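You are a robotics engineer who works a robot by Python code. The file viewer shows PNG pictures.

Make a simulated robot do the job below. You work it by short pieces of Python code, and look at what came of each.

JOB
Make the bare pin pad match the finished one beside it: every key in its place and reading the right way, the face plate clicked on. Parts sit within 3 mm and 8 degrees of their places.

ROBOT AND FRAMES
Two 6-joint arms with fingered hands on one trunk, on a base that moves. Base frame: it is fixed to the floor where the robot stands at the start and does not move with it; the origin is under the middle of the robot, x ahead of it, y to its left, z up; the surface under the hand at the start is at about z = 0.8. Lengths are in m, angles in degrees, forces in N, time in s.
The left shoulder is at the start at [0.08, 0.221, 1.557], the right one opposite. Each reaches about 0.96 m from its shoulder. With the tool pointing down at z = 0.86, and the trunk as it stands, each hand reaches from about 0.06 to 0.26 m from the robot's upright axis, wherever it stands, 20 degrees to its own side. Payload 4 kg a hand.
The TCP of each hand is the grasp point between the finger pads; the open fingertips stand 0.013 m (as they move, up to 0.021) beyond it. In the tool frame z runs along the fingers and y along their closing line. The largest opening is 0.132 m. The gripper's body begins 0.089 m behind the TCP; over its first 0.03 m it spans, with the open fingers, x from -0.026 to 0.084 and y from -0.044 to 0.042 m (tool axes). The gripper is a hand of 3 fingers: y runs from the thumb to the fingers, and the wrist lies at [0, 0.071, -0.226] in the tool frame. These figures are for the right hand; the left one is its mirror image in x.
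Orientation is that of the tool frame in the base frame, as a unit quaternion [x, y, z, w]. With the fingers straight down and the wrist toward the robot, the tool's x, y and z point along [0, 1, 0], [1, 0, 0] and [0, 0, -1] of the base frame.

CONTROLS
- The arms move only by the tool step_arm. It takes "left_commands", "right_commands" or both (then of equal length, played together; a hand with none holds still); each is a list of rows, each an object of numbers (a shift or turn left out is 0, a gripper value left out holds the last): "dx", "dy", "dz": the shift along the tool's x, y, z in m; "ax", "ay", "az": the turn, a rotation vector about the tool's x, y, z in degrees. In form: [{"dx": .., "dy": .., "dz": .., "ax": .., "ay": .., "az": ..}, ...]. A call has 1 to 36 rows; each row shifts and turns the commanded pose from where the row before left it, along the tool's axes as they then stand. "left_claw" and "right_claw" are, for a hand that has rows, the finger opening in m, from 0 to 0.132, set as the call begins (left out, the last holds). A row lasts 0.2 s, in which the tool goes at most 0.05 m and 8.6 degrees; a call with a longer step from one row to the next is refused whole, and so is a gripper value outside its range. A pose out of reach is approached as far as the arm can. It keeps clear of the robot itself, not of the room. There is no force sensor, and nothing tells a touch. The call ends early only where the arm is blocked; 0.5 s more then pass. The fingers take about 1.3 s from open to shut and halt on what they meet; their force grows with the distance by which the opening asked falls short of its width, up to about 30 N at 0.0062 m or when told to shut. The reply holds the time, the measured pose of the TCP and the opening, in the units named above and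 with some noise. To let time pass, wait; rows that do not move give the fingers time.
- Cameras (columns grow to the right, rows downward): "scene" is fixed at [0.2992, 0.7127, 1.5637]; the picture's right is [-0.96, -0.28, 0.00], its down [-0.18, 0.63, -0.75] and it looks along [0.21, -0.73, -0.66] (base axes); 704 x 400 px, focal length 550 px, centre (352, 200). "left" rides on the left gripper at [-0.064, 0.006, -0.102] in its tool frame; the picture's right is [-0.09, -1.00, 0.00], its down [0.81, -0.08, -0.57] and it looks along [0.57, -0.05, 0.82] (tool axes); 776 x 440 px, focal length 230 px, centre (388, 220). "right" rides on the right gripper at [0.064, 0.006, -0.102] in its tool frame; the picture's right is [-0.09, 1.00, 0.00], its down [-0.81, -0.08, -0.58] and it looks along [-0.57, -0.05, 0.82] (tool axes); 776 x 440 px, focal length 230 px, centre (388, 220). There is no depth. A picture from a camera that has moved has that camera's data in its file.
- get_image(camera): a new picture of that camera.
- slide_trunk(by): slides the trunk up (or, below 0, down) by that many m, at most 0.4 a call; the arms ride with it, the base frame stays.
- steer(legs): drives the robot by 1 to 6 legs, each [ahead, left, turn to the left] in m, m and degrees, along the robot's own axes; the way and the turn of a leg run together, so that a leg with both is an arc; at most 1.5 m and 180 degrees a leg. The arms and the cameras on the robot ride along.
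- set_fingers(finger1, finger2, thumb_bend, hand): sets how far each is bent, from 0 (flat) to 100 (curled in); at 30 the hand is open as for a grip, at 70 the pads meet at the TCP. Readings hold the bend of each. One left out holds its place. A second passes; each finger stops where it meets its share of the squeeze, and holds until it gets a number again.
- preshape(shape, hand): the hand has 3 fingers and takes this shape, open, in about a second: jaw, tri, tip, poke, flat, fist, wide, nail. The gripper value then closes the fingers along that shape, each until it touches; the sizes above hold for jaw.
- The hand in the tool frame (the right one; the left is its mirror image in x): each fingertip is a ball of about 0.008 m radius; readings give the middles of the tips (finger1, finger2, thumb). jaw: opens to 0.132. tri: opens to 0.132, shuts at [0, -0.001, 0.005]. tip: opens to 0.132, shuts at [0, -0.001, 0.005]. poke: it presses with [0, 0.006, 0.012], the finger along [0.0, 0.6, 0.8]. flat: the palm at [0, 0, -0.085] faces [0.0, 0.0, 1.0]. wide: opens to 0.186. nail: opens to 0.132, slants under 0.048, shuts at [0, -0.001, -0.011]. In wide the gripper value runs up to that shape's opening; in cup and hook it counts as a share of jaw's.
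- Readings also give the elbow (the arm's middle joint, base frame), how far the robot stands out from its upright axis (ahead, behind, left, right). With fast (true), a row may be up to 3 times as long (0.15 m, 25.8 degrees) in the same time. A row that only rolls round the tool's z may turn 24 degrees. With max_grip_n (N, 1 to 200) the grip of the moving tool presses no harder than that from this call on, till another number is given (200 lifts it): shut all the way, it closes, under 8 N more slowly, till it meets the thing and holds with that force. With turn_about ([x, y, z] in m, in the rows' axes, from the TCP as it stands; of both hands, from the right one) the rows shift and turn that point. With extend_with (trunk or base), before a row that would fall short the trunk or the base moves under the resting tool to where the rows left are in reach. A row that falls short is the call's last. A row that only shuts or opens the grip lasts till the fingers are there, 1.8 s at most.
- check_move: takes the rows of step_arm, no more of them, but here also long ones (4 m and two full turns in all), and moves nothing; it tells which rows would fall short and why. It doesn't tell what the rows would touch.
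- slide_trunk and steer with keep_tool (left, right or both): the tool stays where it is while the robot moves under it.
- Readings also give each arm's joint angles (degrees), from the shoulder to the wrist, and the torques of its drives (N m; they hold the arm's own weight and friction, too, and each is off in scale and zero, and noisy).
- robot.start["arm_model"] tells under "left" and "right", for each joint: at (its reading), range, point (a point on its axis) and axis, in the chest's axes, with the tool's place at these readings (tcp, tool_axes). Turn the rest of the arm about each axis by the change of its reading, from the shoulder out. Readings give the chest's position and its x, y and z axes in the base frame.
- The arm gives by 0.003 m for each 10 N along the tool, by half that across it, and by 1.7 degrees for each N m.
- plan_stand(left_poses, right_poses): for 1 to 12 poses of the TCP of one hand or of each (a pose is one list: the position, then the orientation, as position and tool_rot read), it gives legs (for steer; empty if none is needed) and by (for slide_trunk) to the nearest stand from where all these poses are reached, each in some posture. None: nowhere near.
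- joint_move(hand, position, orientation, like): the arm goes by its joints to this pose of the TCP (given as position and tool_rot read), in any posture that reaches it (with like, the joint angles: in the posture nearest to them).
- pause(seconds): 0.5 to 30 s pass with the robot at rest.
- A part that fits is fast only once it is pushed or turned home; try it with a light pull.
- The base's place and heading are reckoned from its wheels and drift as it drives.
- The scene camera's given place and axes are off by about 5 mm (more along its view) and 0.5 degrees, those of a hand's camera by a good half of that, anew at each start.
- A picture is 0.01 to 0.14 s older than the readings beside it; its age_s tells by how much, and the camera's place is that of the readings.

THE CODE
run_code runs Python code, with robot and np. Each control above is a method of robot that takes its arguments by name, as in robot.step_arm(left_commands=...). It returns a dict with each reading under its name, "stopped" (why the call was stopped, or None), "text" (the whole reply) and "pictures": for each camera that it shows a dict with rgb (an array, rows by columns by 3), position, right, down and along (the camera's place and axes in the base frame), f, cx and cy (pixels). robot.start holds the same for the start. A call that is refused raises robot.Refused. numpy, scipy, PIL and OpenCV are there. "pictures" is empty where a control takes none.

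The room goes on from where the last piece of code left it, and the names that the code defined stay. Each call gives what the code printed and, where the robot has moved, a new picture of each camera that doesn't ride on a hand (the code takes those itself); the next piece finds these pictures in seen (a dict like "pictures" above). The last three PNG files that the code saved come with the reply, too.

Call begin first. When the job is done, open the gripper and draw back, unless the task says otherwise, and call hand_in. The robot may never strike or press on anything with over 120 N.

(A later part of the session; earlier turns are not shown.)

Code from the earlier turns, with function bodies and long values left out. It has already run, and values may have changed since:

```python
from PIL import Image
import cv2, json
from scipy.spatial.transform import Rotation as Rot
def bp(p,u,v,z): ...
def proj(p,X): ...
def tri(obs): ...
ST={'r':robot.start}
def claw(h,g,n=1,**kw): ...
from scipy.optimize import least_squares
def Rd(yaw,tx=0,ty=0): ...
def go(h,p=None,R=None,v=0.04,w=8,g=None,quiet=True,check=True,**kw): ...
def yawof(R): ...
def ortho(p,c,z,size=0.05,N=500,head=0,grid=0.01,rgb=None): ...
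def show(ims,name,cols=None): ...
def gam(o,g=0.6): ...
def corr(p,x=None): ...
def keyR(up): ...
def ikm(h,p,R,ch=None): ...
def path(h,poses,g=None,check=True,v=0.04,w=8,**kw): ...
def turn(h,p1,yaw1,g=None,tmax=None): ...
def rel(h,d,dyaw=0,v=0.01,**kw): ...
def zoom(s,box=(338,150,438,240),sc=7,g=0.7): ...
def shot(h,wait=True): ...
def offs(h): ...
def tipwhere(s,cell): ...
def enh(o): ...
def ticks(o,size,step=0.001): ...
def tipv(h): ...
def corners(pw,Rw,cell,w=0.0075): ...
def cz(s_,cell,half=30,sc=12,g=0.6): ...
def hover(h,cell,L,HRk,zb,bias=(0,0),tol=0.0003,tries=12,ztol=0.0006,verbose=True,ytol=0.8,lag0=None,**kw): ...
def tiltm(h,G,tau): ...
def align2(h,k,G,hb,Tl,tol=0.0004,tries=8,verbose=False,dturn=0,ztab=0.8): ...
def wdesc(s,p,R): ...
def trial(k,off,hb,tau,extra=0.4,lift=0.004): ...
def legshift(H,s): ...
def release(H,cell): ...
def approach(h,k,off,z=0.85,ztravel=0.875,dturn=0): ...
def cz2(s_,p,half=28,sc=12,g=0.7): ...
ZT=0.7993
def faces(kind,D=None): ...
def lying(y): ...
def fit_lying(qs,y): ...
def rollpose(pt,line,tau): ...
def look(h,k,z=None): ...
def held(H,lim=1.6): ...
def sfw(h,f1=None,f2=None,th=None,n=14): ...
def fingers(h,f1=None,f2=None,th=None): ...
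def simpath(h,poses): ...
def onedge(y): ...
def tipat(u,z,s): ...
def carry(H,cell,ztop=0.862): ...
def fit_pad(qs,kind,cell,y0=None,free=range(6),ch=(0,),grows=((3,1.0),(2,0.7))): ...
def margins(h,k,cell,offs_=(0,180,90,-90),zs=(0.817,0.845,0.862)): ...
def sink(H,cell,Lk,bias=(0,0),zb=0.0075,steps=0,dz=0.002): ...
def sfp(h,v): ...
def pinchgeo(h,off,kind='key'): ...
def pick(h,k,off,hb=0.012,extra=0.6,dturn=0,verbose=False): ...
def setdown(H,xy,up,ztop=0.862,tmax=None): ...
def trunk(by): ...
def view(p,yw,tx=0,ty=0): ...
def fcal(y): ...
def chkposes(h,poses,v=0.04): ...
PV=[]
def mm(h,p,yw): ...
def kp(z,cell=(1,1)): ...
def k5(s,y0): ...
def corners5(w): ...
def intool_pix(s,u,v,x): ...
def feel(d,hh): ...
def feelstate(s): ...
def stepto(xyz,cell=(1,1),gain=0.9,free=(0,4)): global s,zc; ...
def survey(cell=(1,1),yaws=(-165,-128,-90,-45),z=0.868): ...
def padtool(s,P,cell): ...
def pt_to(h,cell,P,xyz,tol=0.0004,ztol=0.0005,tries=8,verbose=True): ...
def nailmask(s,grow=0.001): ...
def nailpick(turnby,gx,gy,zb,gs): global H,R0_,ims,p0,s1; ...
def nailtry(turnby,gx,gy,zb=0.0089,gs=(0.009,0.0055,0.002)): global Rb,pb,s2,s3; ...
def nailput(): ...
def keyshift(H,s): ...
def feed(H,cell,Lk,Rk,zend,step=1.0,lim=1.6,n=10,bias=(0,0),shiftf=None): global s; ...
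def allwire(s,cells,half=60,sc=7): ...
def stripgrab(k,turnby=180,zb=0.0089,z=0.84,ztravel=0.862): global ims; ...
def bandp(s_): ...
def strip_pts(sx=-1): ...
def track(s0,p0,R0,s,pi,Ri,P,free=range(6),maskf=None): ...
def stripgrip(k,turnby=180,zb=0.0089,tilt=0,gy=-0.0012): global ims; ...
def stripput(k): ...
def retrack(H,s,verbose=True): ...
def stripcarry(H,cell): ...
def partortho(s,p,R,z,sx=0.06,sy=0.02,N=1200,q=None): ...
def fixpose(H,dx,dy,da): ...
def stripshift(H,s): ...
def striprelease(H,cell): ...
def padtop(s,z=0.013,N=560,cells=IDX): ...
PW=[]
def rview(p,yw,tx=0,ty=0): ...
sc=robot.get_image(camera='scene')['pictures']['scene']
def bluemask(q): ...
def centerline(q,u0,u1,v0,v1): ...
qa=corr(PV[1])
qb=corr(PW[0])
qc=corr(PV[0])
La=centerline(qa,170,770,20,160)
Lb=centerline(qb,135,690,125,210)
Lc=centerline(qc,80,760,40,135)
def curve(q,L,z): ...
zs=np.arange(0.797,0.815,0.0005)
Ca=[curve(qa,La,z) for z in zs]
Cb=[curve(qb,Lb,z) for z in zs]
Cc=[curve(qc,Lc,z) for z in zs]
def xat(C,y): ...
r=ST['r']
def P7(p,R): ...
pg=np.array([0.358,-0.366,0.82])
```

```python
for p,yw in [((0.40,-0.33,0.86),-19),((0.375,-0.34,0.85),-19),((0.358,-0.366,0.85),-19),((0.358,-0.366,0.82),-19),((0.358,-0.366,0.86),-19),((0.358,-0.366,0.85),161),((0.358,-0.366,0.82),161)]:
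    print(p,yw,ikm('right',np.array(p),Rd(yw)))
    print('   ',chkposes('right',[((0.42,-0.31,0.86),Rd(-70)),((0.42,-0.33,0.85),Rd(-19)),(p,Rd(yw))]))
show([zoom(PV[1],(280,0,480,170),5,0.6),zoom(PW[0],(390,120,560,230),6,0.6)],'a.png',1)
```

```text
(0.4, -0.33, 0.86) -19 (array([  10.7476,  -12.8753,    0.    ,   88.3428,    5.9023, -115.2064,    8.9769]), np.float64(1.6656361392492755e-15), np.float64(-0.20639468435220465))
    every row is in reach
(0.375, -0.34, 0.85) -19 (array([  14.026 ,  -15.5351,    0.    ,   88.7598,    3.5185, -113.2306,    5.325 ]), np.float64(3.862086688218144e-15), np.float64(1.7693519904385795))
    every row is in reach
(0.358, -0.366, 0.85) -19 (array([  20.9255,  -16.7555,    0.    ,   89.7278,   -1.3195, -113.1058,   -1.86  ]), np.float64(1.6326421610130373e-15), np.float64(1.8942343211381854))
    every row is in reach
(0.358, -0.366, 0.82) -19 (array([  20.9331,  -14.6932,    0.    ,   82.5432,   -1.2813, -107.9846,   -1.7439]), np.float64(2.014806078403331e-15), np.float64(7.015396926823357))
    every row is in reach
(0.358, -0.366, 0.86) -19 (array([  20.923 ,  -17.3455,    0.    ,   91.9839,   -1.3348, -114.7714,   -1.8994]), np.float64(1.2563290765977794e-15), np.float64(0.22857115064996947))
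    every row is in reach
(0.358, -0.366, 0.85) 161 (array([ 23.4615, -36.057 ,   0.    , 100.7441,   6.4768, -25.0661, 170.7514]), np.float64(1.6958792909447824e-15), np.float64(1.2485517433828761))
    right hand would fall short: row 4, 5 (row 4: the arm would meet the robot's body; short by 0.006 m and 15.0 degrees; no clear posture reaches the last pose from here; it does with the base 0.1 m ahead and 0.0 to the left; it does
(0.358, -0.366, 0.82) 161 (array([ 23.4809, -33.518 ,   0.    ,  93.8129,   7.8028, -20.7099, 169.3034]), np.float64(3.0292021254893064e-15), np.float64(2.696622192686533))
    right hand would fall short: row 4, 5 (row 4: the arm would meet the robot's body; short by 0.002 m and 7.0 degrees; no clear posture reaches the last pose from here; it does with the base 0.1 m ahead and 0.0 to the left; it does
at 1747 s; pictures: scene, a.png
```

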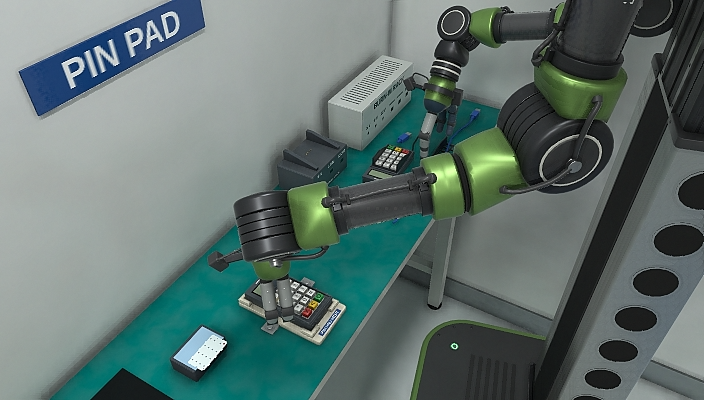

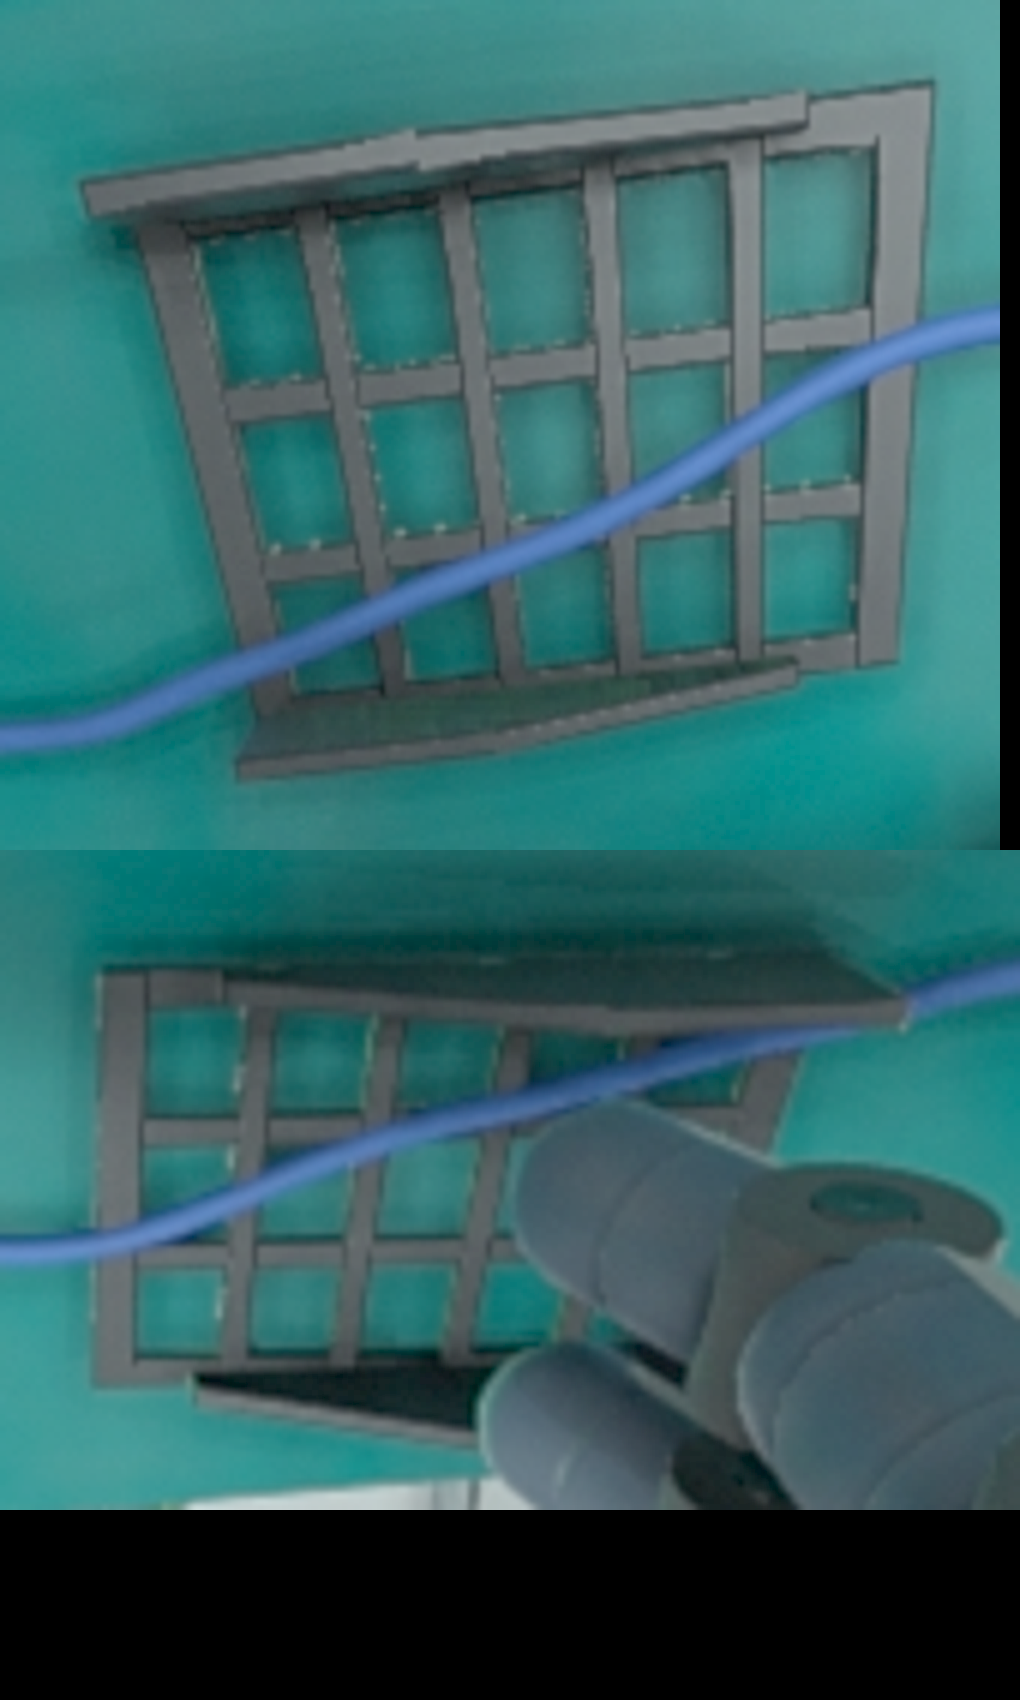

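```python
A_=lambda x,y:(qa,280+x/5,y/5)
B_=lambda x,y:(qb,390+x/6,120+(y-850)/6)
# plate frame: y to the display end, x to the right (seen from above) -> wall side is -x
def PM(m):
    W,L,T,w,Hh,y0,yk,yl,hl=m
    return dict(bf=(W,-L,T),bw=(-W,-L,T),wto=(-W,y0,Hh),wti=(-W+w,y0,Hh),wko=(-W,yk,Hh),wki=(-W+w,yk,Hh),wlo=(-W,yl,hl),wli=(-W+w,yl,hl),
      fto=(W,y0,Hh),fti=(W-w,y0,Hh),fko=(W,yk,Hh),fki=(W-w,yk,Hh),flo=(W,yl,hl),fli=(W-w,yl,hl),
      g1=(0.009,0.024,T),g2=(-0.009,-0.008,T),g3=(0.009,-0.024,T),g4=(-0.009,-0.024,T),g5=(0.009,0.008,T),g6=(0.009,-0.008,T))
obs=[('bf',A_(934,81)),('bw',A_(897,661)),('wto',A_(237,779)),('wti',A_(238,760)),('wko',A_(500,752)),('wki',A_(500,735)),('wlo',A_(798,684)),('wli',A_(796,660)),
('fto',A_(80,184)),('fti',A_(92,218)),('fko',A_(412,131)),('fki',A_(418,168)),('flo',A_(806,91)),('fli',A_(808,126)),('g1',A_(343,392)),('g5',A_(477,373)),('g6',A_(611,356)),('g3',A_(747,339)),('g4',A_(747,508)),
('bw',B_(103,968)),('bf',B_(95,1386)),('wto',B_(908,997)),('wti',B_(905,1028)),('wko',B_(605,1006)),('wki',B_(605,1034)),('wlo',B_(224,980)),('wli',B_(224,1000)),('fli',B_(195,1377)),('flo',B_(195,1400)),('g4',B_(250,1128)),('g3',B_(242,1253)),('g6',B_(355,1251))]
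def f(x):
    M=PM(x[3:12]); R=keyR(x[2]); c=np.array([x[0],x[1],ZT]); out=[]
    for k,(q,u,v) in obs:
        d=x[12:15] if q is qa else x[15:18]
        out+=list(proj(q,c+R@np.array(M[k])+d)-[u,v])
    return np.r_[np.array(out)/0.5,x[12:18]/0.001]
r=least_squares(f,[0.367,-0.34,-109,0.0295,0.0435,0.002,0.003,0.018,0.043,0.01,-0.028,0.005]+[0]*6,x_scale=[1e-3,1e-3,1]+[1e-3]*15)
print(r.x[:3],(r.x[3:]*1000).round(2),np.sqrt(np.mean(r.fun**2))*0.5)
PLm=r.x[3:12].copy(); PL0=r.x[:3].copy()
```

```text
[   0.366    -0.3409 -108.5259] [ 29.74  43.74   1.27   2.72  21.11  42.63   9.98 -29.62   5.8   -0.27   0.05   0.11   0.27  -0.05  -0.11] 0.3494548337286522
at 1747 s; pictures: none, as the robot has not moved
```

```python
def plX(pl,x,y,z): return np.array([pl[0],pl[1],ZT])+np.stack(np.broadcast_arrays(x,y,z),-1)@keyR(pl[2]).T
pg=plX(PL0,0,0.024,0.0195); print(pg)
h='right'
go(h,(0.40,-0.30,0.865),Rd(-95),v=0.03)
turn(h,(0.38,-0.34,0.855),PL0[2]+90)
go(h,(pg[0],pg[1],0.853),Rd(PL0[2]+90),v=0.02)
s=shot(h); PW.append(s)
print(s['tips'],s['q'])
show([gam(cv2.resize(s['rgb'],None,fx=2,fy=2,interpolation=cv2.INTER_CUBIC),0.7)],'a.png')
show([gam(ortho(corr(s),PL0[:2],ZT+0.0015,(0.12,0.12),840,PL0[2]),0.7)],'b.png')
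```

```text
[ 0.3584 -0.3637  0.8188]
[[ 0.012   0.053   0.0051]
 [-0.0121  0.0535  0.0068]
 [-0.0009 -0.0539  0.0061]] [20.9, -17.6, 0.0, 91.2, -1.7, -113.4, -2.5]
at 1752 s; pictures: scene, a.png, b.png
```

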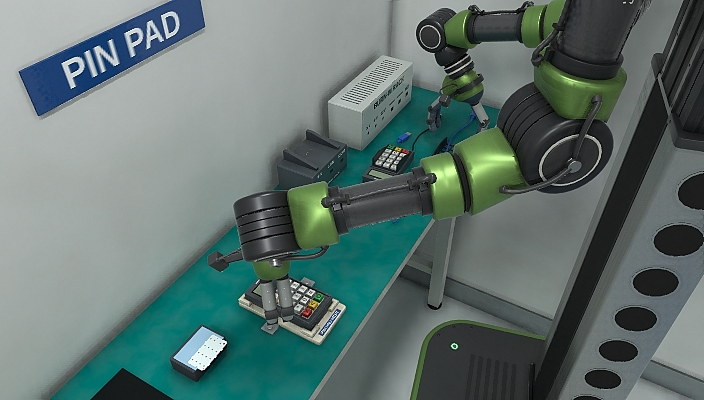

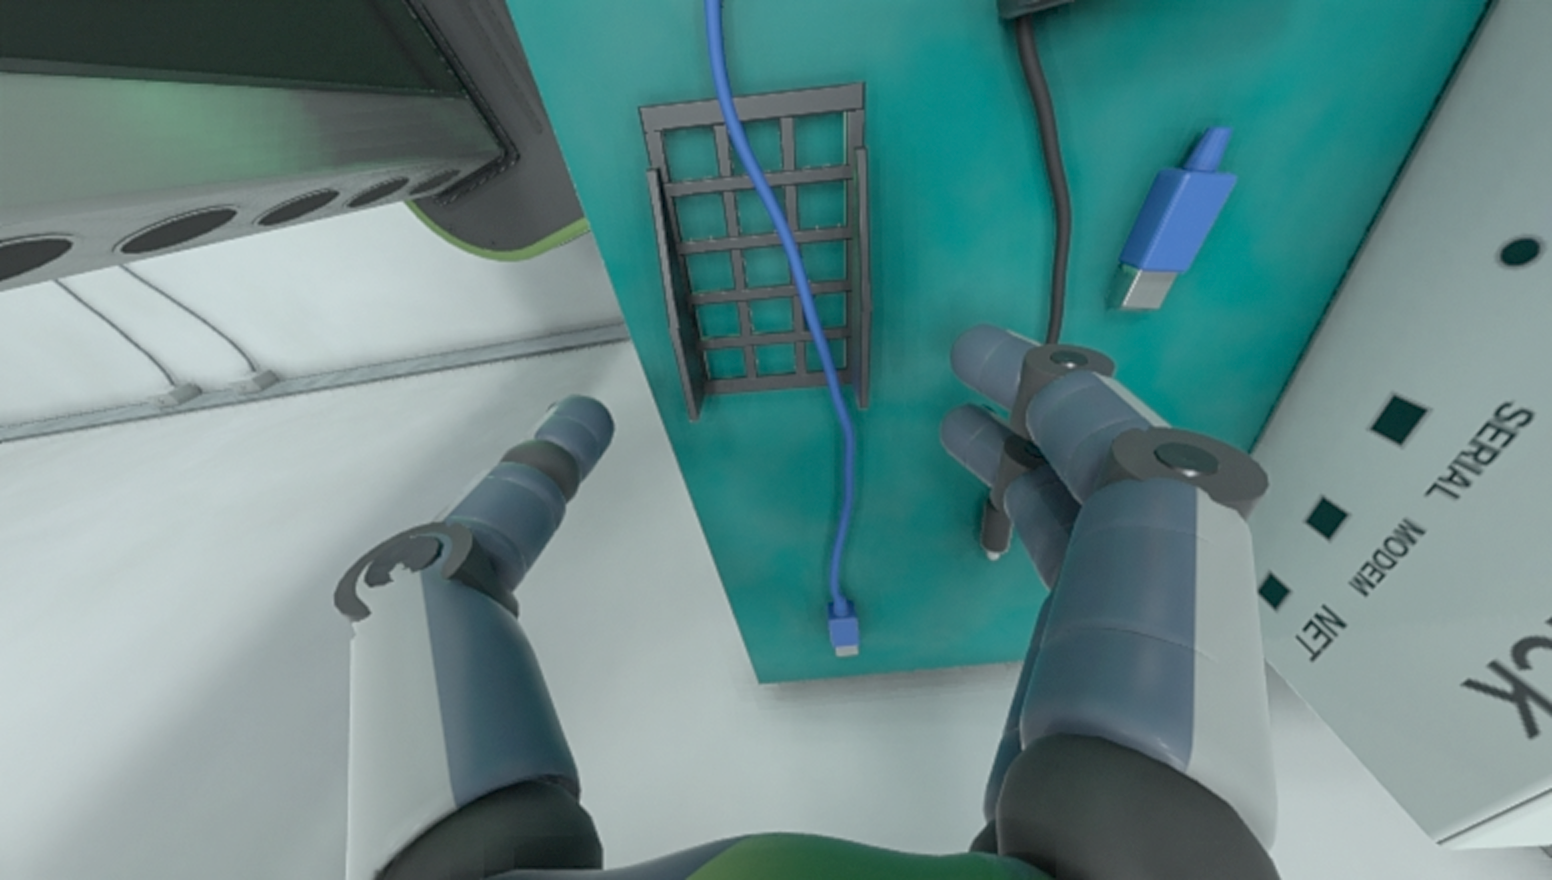

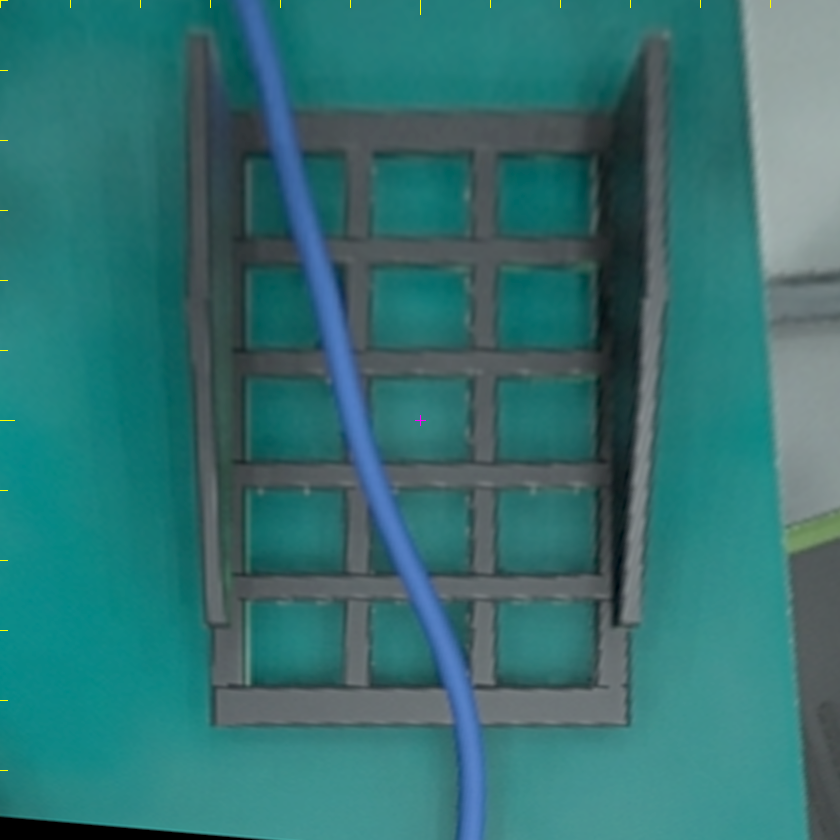

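```python
claw(h,0.078,3)
go(h,(pg[0],pg[1],0.832),v=0.015)
go(h,(pg[0],pg[1],0.8195),v=0.008)
s1=shot(h); print(s1['tcp'],s1['tips'])
claw(h,0.068,3)
r=claw(h,0.0,10,max_grip_n=6)
s2=shot(h); print(s2['tcp'],s2['tips'],s2['gap'])
show([zoom(q,(240,20,540,260),3,0.7) for q in (s1,s2)],'a.png')
show([gam(ortho(corr(q),PL0[:2],ZT+0.0015,(0.11,0.12),770,PL0[2]),0.7) for q in (s1,s2)],'b.png')
```

```text
[ 0.3574 -0.3655  0.8185] [[ 0.0123  0.0467  0.0043]
 [-0.0122  0.0463  0.0058]
 [ 0.0002 -0.047   0.0049]]
[ 0.3573 -0.3655  0.8185] [[ 0.0124  0.0358  0.0048]
 [-0.0119  0.0354  0.0053]
 [ 0.0003 -0.0365  0.0041]] 0.0562
at 1761 s; pictures: scene, a.png, b.png
```

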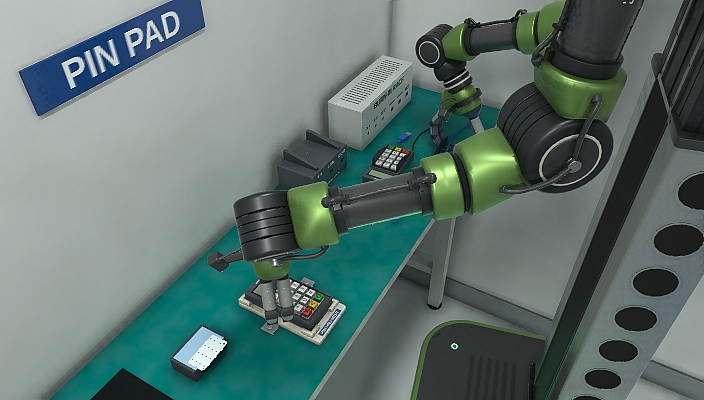

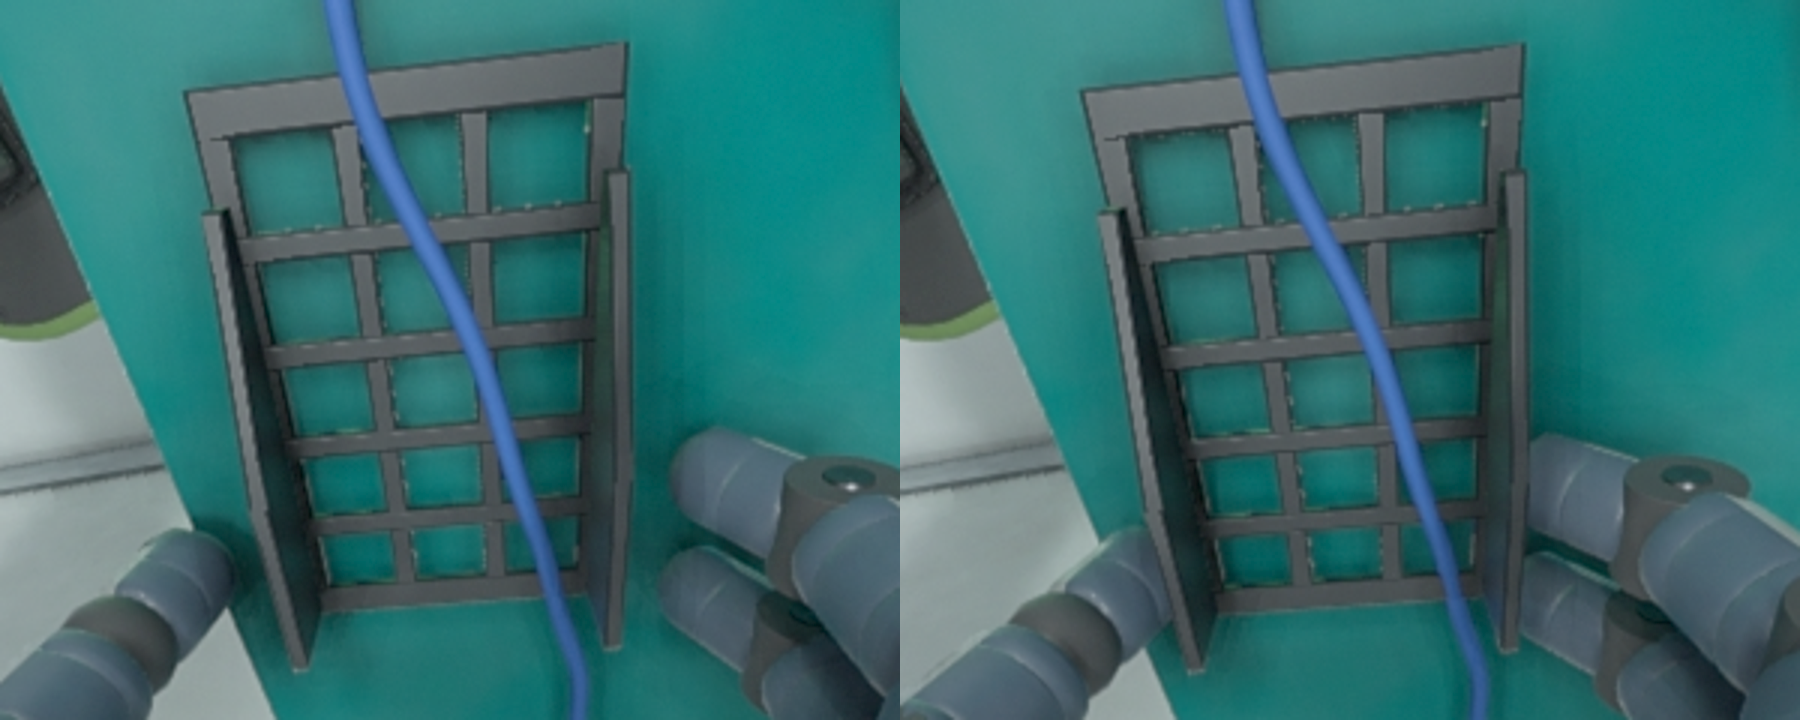

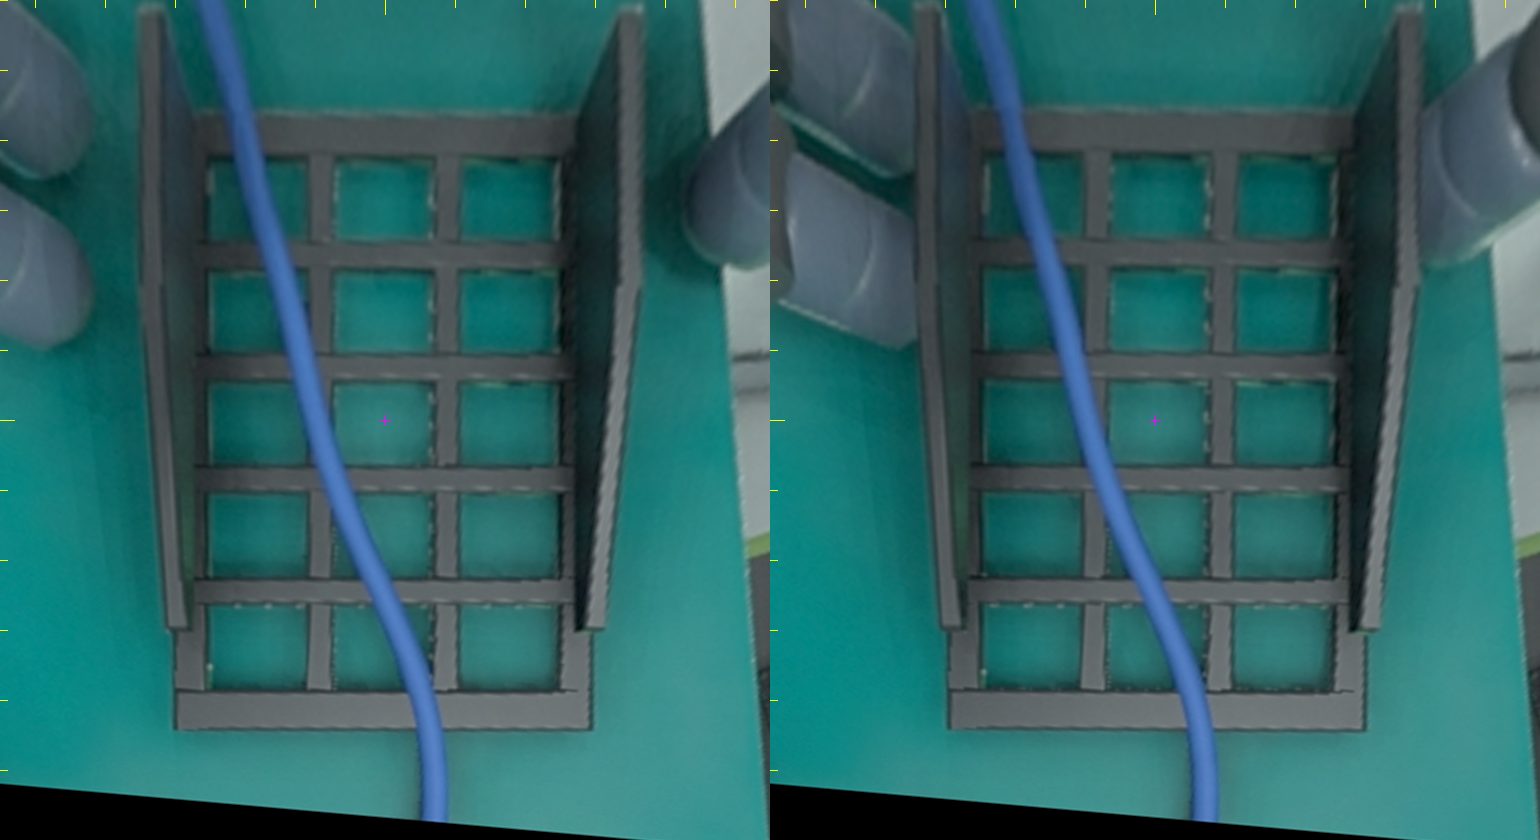

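```python
rel(h,[0,0,0.006],v=0.003)
s3=shot(h); print(s3['tcp'],s3['tips'],s3['gap'])
show([zoom(q,(240,0,540,330),3,0.7) for q in (s2,s3)],'a.png')
show([gam(ortho(corr(q),np.array(PL0[:2])+[-0.02,-0.06],ZT+0.002,(0.14,0.28),560,PL0[2]),0.7) for q in (s2,s3)],'b.png')
```

```text
[ 0.3583 -0.3659  0.8242] [[ 0.0124  0.0358  0.0048]
 [-0.0119  0.0354  0.0053]
 [ 0.0003 -0.0365  0.0041]] 0.0562
at 1762 s; pictures: scene, a.png, b.png
```

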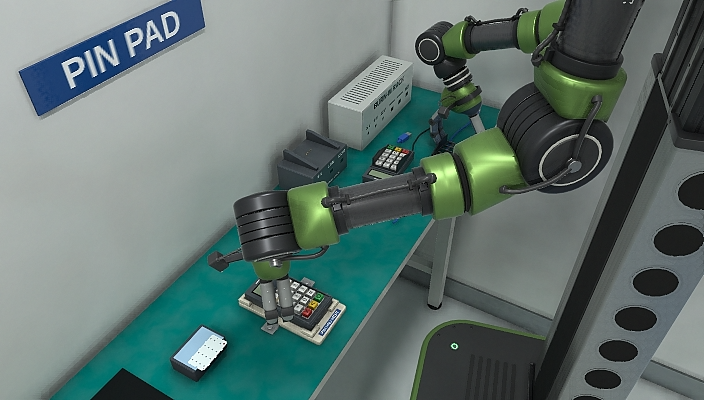

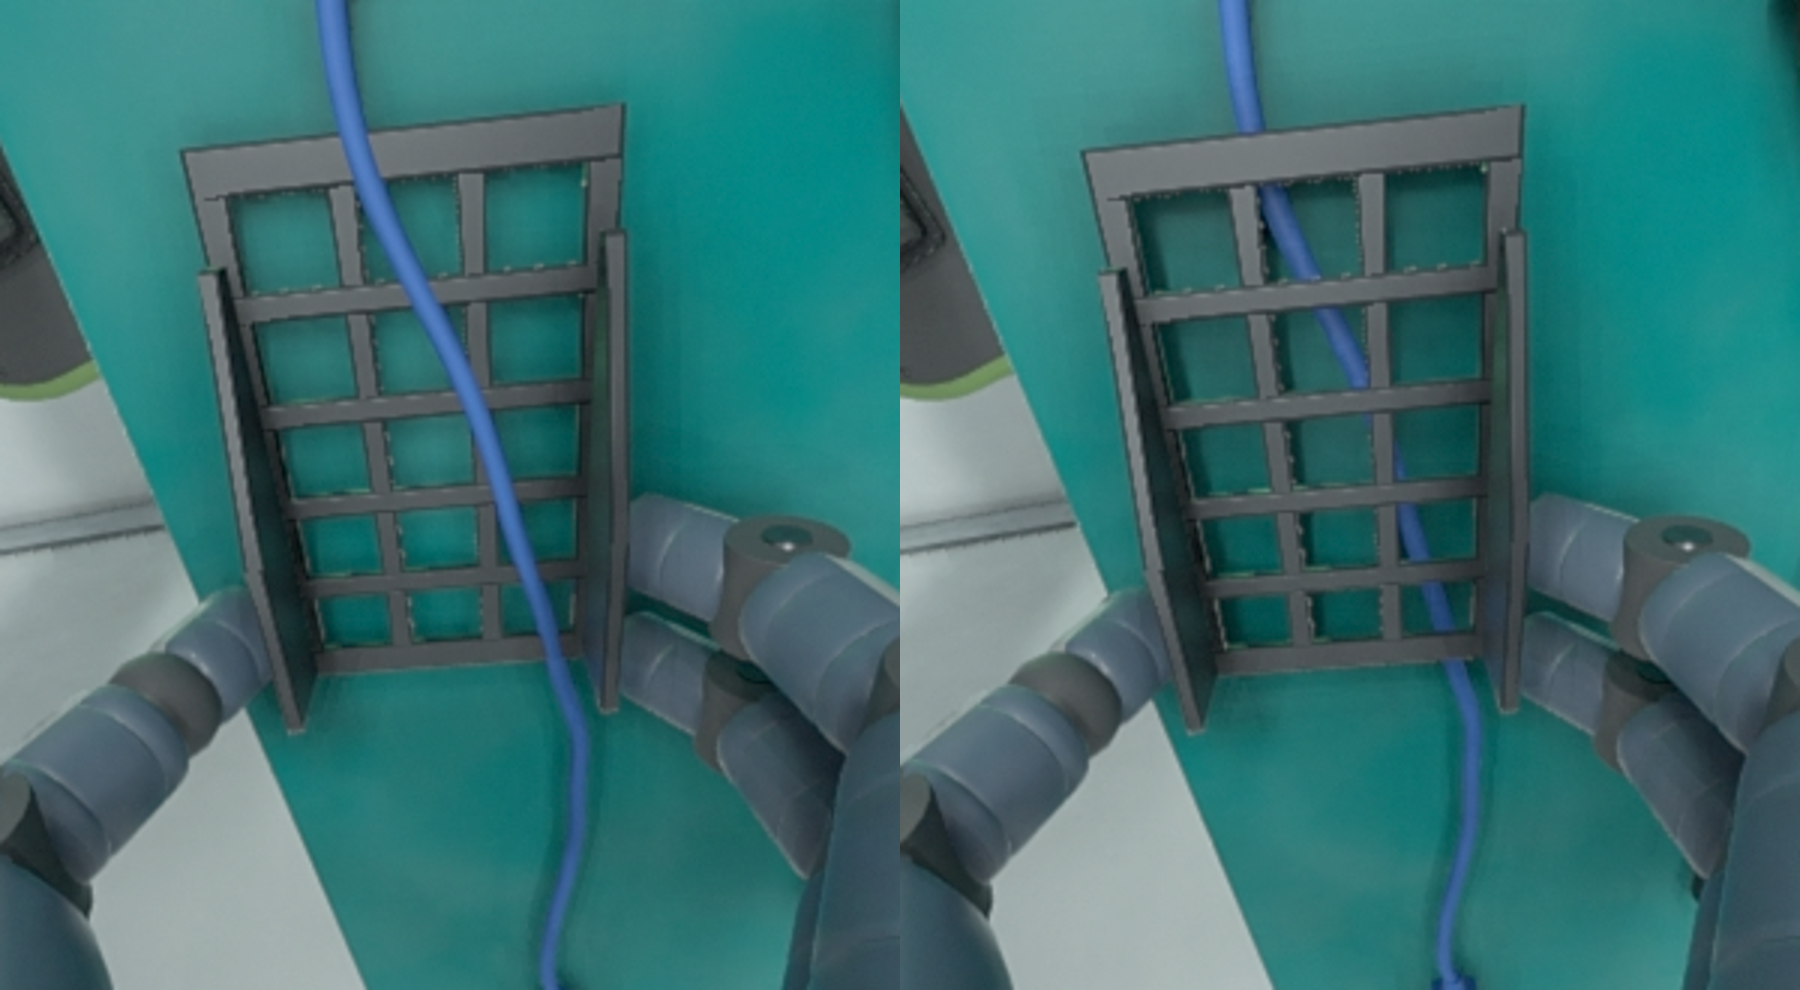

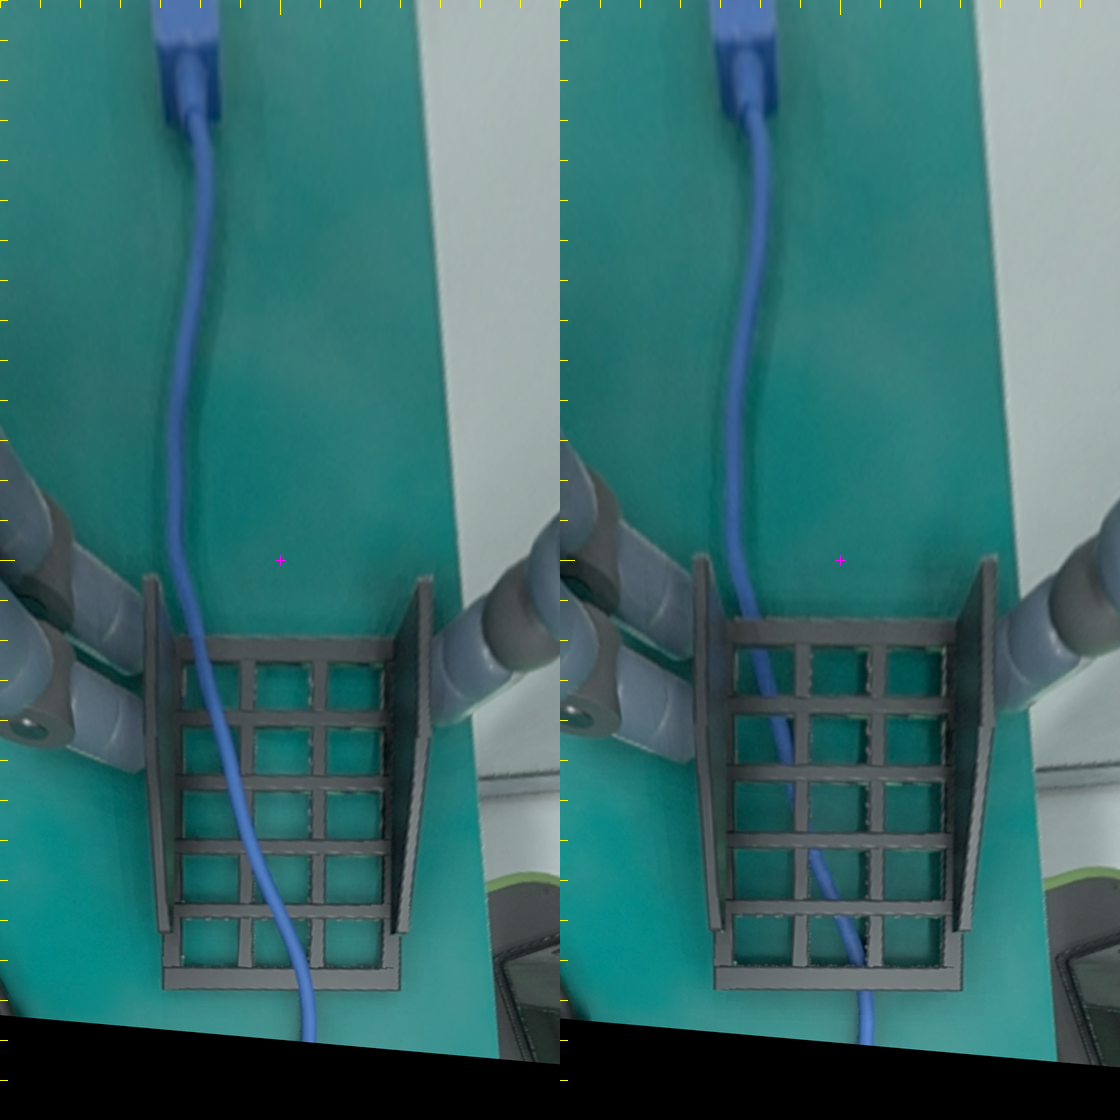

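```python
rel(h,[0,0,0.026],v=0.01)
go('left',(0.53,0.30,0.89),Rd(120),v=0.04)
way=[((0.385,-0.27,0.853),Rd(15)),((0.42,-0.17,0.856),Rd(60)),((0.46,-0.08,0.856),Rd(95)),((0.50,-0.015,0.85),Rd(105))]
for p,R in way+[((0.50,-0.015,0.819),Rd(105))]: print(ikm(h,np.array(p),R))
print(chkposes(h,way+[((0.50,-0.015,0.819),Rd(105))]))
print(ikm('left',np.array((0.50,-0.015,0.819)),Rd(105)))
```

```text
left at [0.5335 0.3037 0.8915] err mm [3.5 3.7 1.5] deg [-0.21 -0.53 -0.2 ] q [37.3, 0.5, 0.0, 80.7, 40.1, -87.9, 78.3] gap 0.0397
(array([ -10.9686,  -14.4428,    0.    ,   88.4168,   -2.726 , -114.0295,   -4.1322]), np.float64(2.297450673899125e-15), np.float64(0.9704528662953891))
(array([ -36.6346,   -5.5209,    0.    ,   80.8071,  -15.8262, -112.2295,  -24.3969]), np.float64(2.6849522524733467e-15), np.float64(2.7704639028794844))
(array([ -48.5438,    5.0636,    0.    ,   69.0233,  -28.3486, -102.5808,  -45.525 ]), np.float64(3.4523083821979347e-15), np.float64(12.419183112626598))
(array([-51.1362,  17.9339,   0.    ,  50.4211, -31.2006, -94.1056, -48.7984]), np.float64(3.5751141142115965e-15), np.float64(20.89440664712596))
(array([-51.1449,  22.7674,   0.    ,  36.7019, -31.1722, -86.5037, -44.1945]), np.float64(3.413015807760059e-15), np.float64(28.496275676838437))
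every row is in reach
(array([-16.9361,  -6.6259,   0.    ,  75.1193,  42.8249, -53.5223, 100.1657]), np.float64(3.1583289239668186e-15), np.float64(59.37407149842505))
at 1765 s; pictures: scene
```

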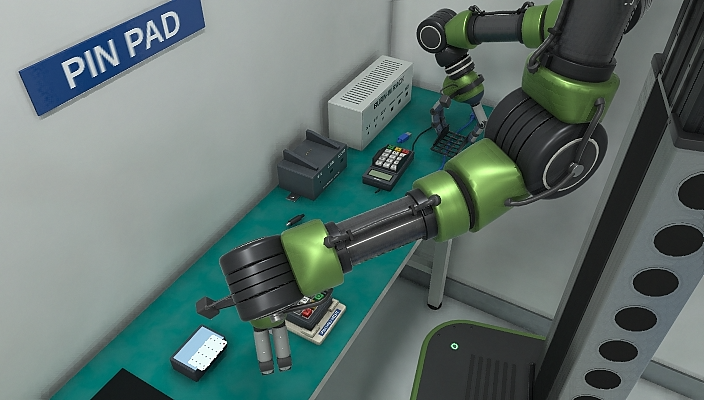

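```python
way=[((0.375,-0.27,0.853),Rd(15)),((0.405,-0.17,0.856),Rd(60)),((0.46,-0.08,0.856),Rd(95)),((0.50,-0.015,0.85),Rd(105))]
path(h,way,v=0.025,w=6)
s4=shot(h); print(s4['tcp'],s4['tips'],s4['gap'])
show([gam(s4['rgb'],0.7),gam(s3['rgb'],0.7)],'a.png')
```

```text
[ 0.4983 -0.0176  0.8484] [[ 0.0124  0.0358  0.0048]
 [-0.0119  0.0354  0.0053]
 [ 0.0003 -0.0365  0.0041]] 0.056
at 1771 s; pictures: scene, a.png
```

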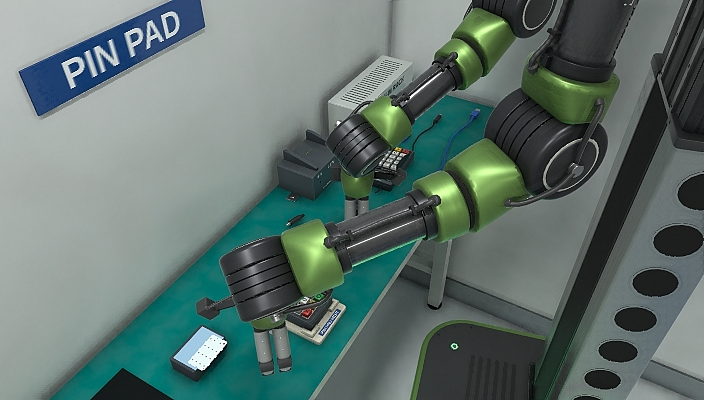

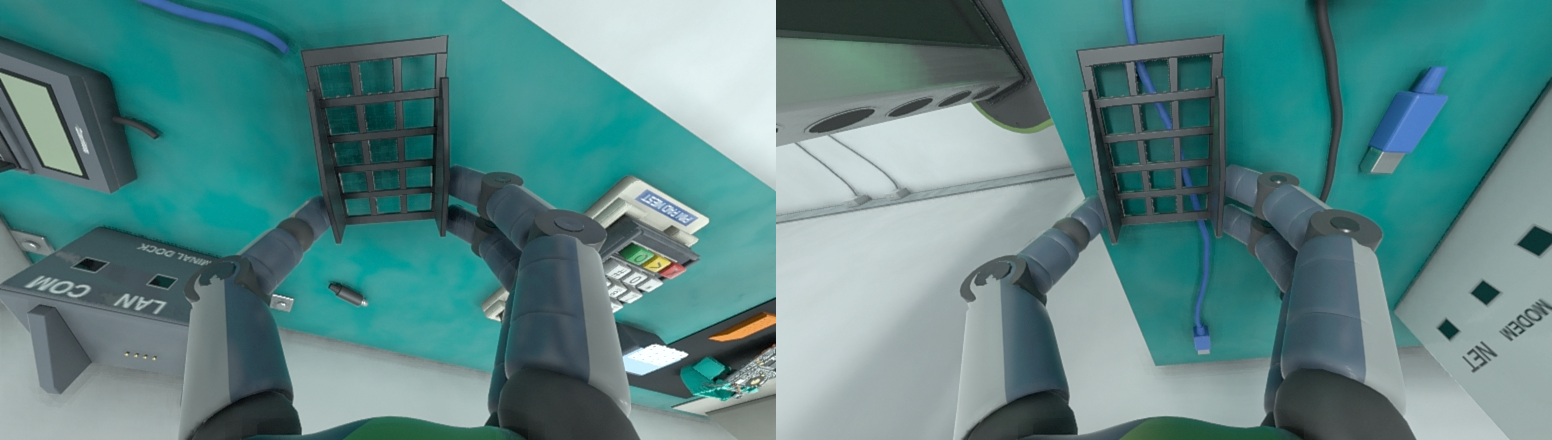

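```python
go(h,(0.502,-0.010,0.826),v=0.012)
s5=shot(h); print(s5['tcp'])
rel(h,[0,0,0.8186-s5['tcp'][2]],v=0.003)
s5=shot(h); print(s5['tcp'])
claw(h,0.066,5); claw(h,0.08,3,max_grip_n=200)
s6=shot(h); print(s6['tcp'],s6['tips'])
rel(h,[0,0,0.035],v=0.015)
s7=shot(h)
c0=s5['tcp']+keyR(15)@[0,-0.025,0]
show([gam(ortho(corr(q),c0[:2],ZT+0.0015,(0.10,0.12),600,15),0.7) for q in (s5,s6,s7)],'b.png'); print(c0)
```

```text
right at [ 0.5007 -0.0133  0.8246] err mm [-1.3 -3.3 -1.4] deg [-0.07 -0.36  0.06] q [-51.7, 20.7, 0.0, 41.7, -31.1, -89.1, -44.9] gap 0.056
[ 0.5008 -0.013   0.8248]
[ 0.5015 -0.0122  0.8193]
[ 0.5016 -0.0121  0.8195] [[ 0.0116  0.0477  0.0056]
 [-0.0118  0.0472  0.0053]
 [-0.0003 -0.0488  0.0033]]
right at [ 0.5017 -0.014   0.855 ] err mm [-0.3 -4.   0.2] deg [-0.07 -0.36  0.06] q [-51.7, 16.9, 0.0, 53.1, -31.3, -95.6, -48.8] gap 0.0796
[ 0.4773 -0.0186  0.8193]
at 1780 s; pictures: scene, b.png
```

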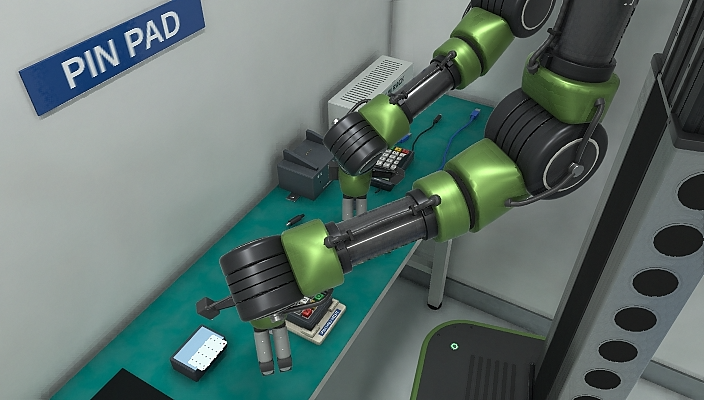

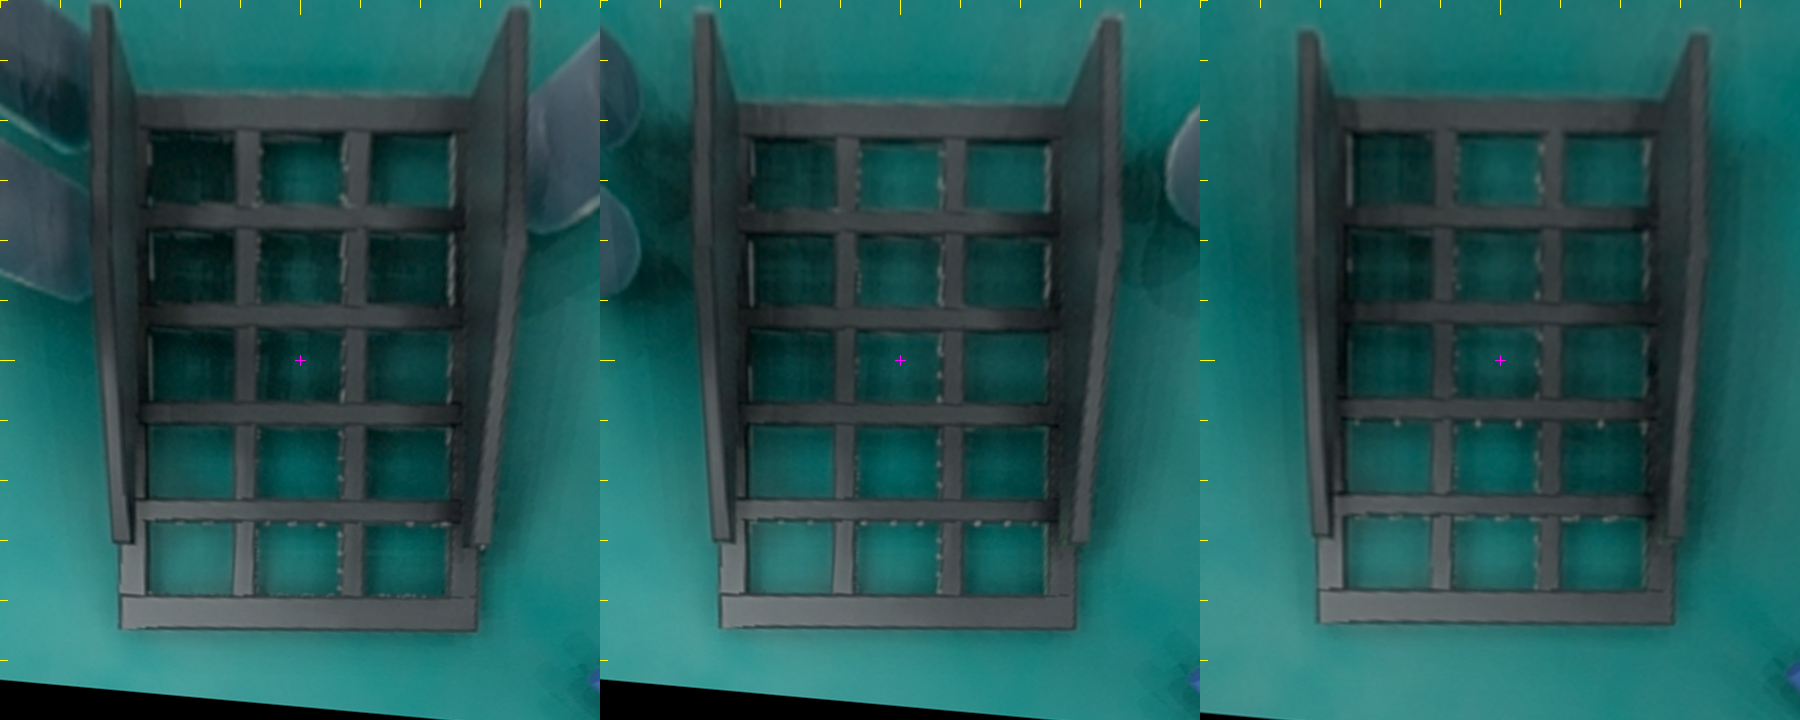

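```python
PL1=np.array([0.4773,-0.0186,14.4])
FV=[]
rel(h,[0,0,0.025],v=0.02); claw(h,0.10,3)
for p,yw in [((0.46,-0.20,0.885),100),((0.46,-0.26,0.882),72),((0.46,-0.30,0.882),110)]:
    print(chkposes(h,[(p,Rd(yw))]))
    go(h,p,Rd(yw),v=0.03); FV.append(shot(h))
show([gam(q['rgb'],0.7) for q in FV],'a.png',2)
```

```text
every row is in reach
every row is in reach
every row is in reach
right at [ 0.459  -0.3042  0.8811] err mm [-1.  -4.2 -0.9] deg [-0.47  0.03  0.15] q [-15.8, -18.7, 0.0, 96.9, -41.2, -78.4, -85.6] gap 0.0989
at 1789 s; pictures: scene, a.png
```

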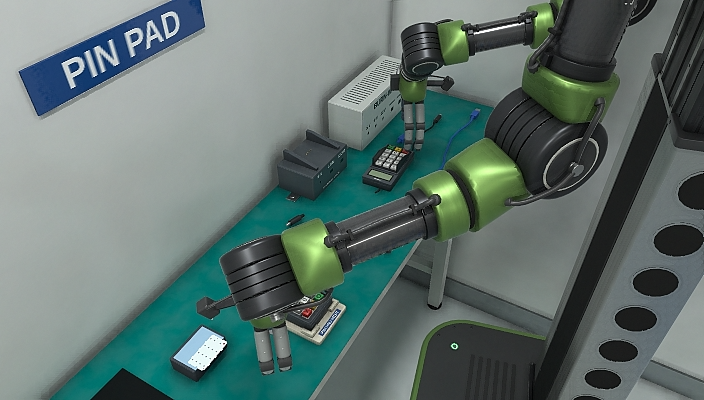

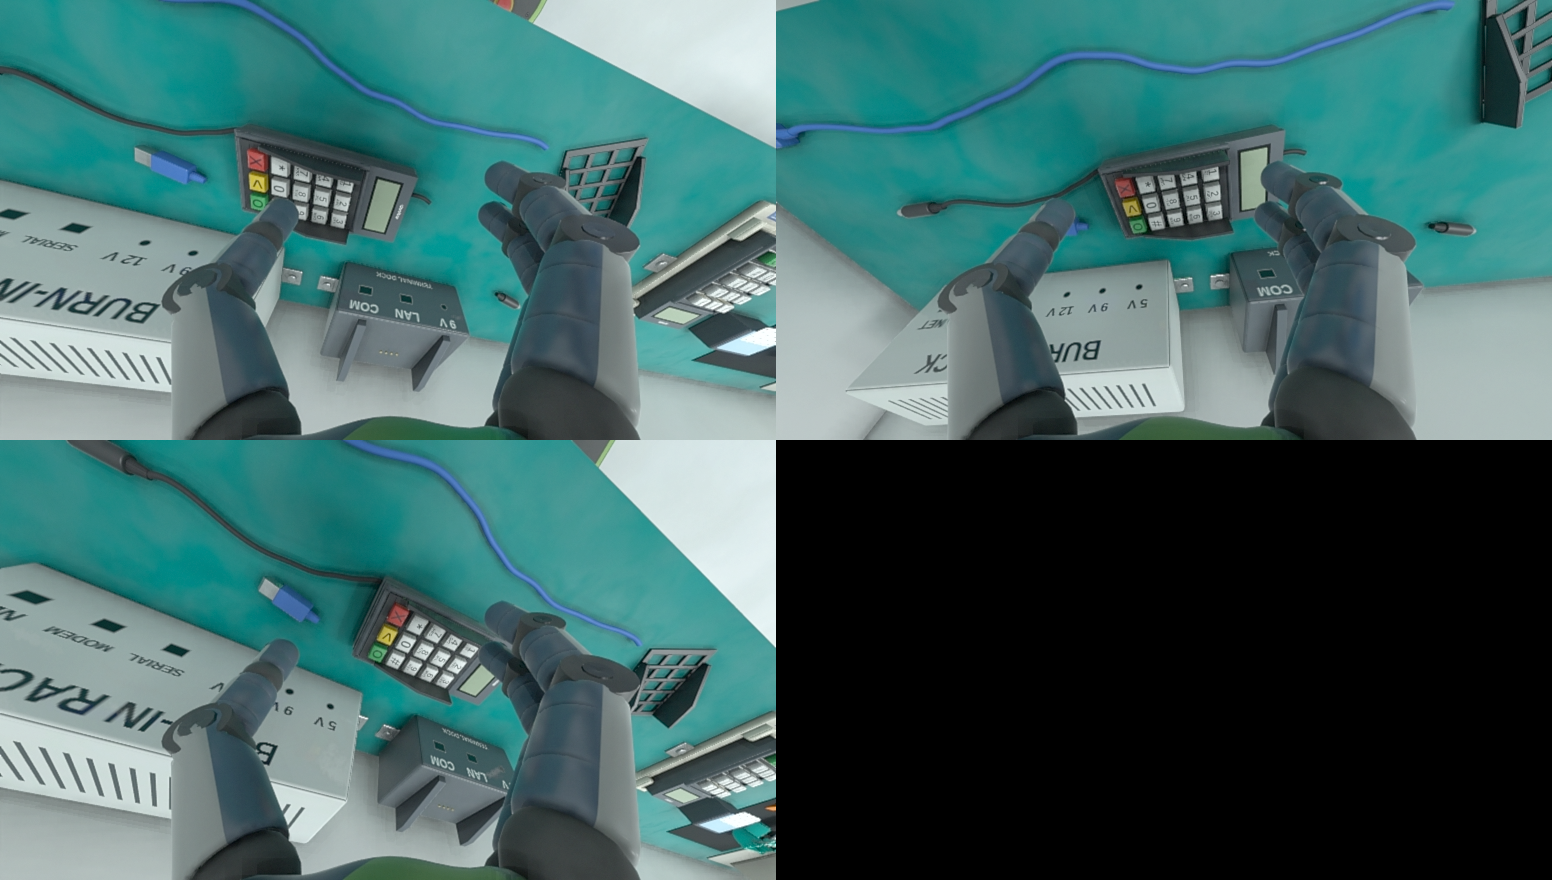

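```python
show([zoom(FV[0],(230,115,430,255),5,0.6),zoom(FV[1],(315,115,515,255),5,0.6),zoom(FV[2],(340,130,540,270),5,0.6),zoom(PW[0],(90,0,410,140),3,0.6)],'a.png',2)
# key centres on the finished pad
print(tri([(corr(FV[0]),256,160),(corr(FV[1]),1125-776,187),(corr(FV[2]),398,614-440)]))
```

```text
(array([ 0.4601, -0.2958,  0.8238]), [array([ 1.0163, -0.8417]), array([-0.9557,  0.6506]), array([0.1408, 0.6915])])
at 1789 s; pictures: a.png
```

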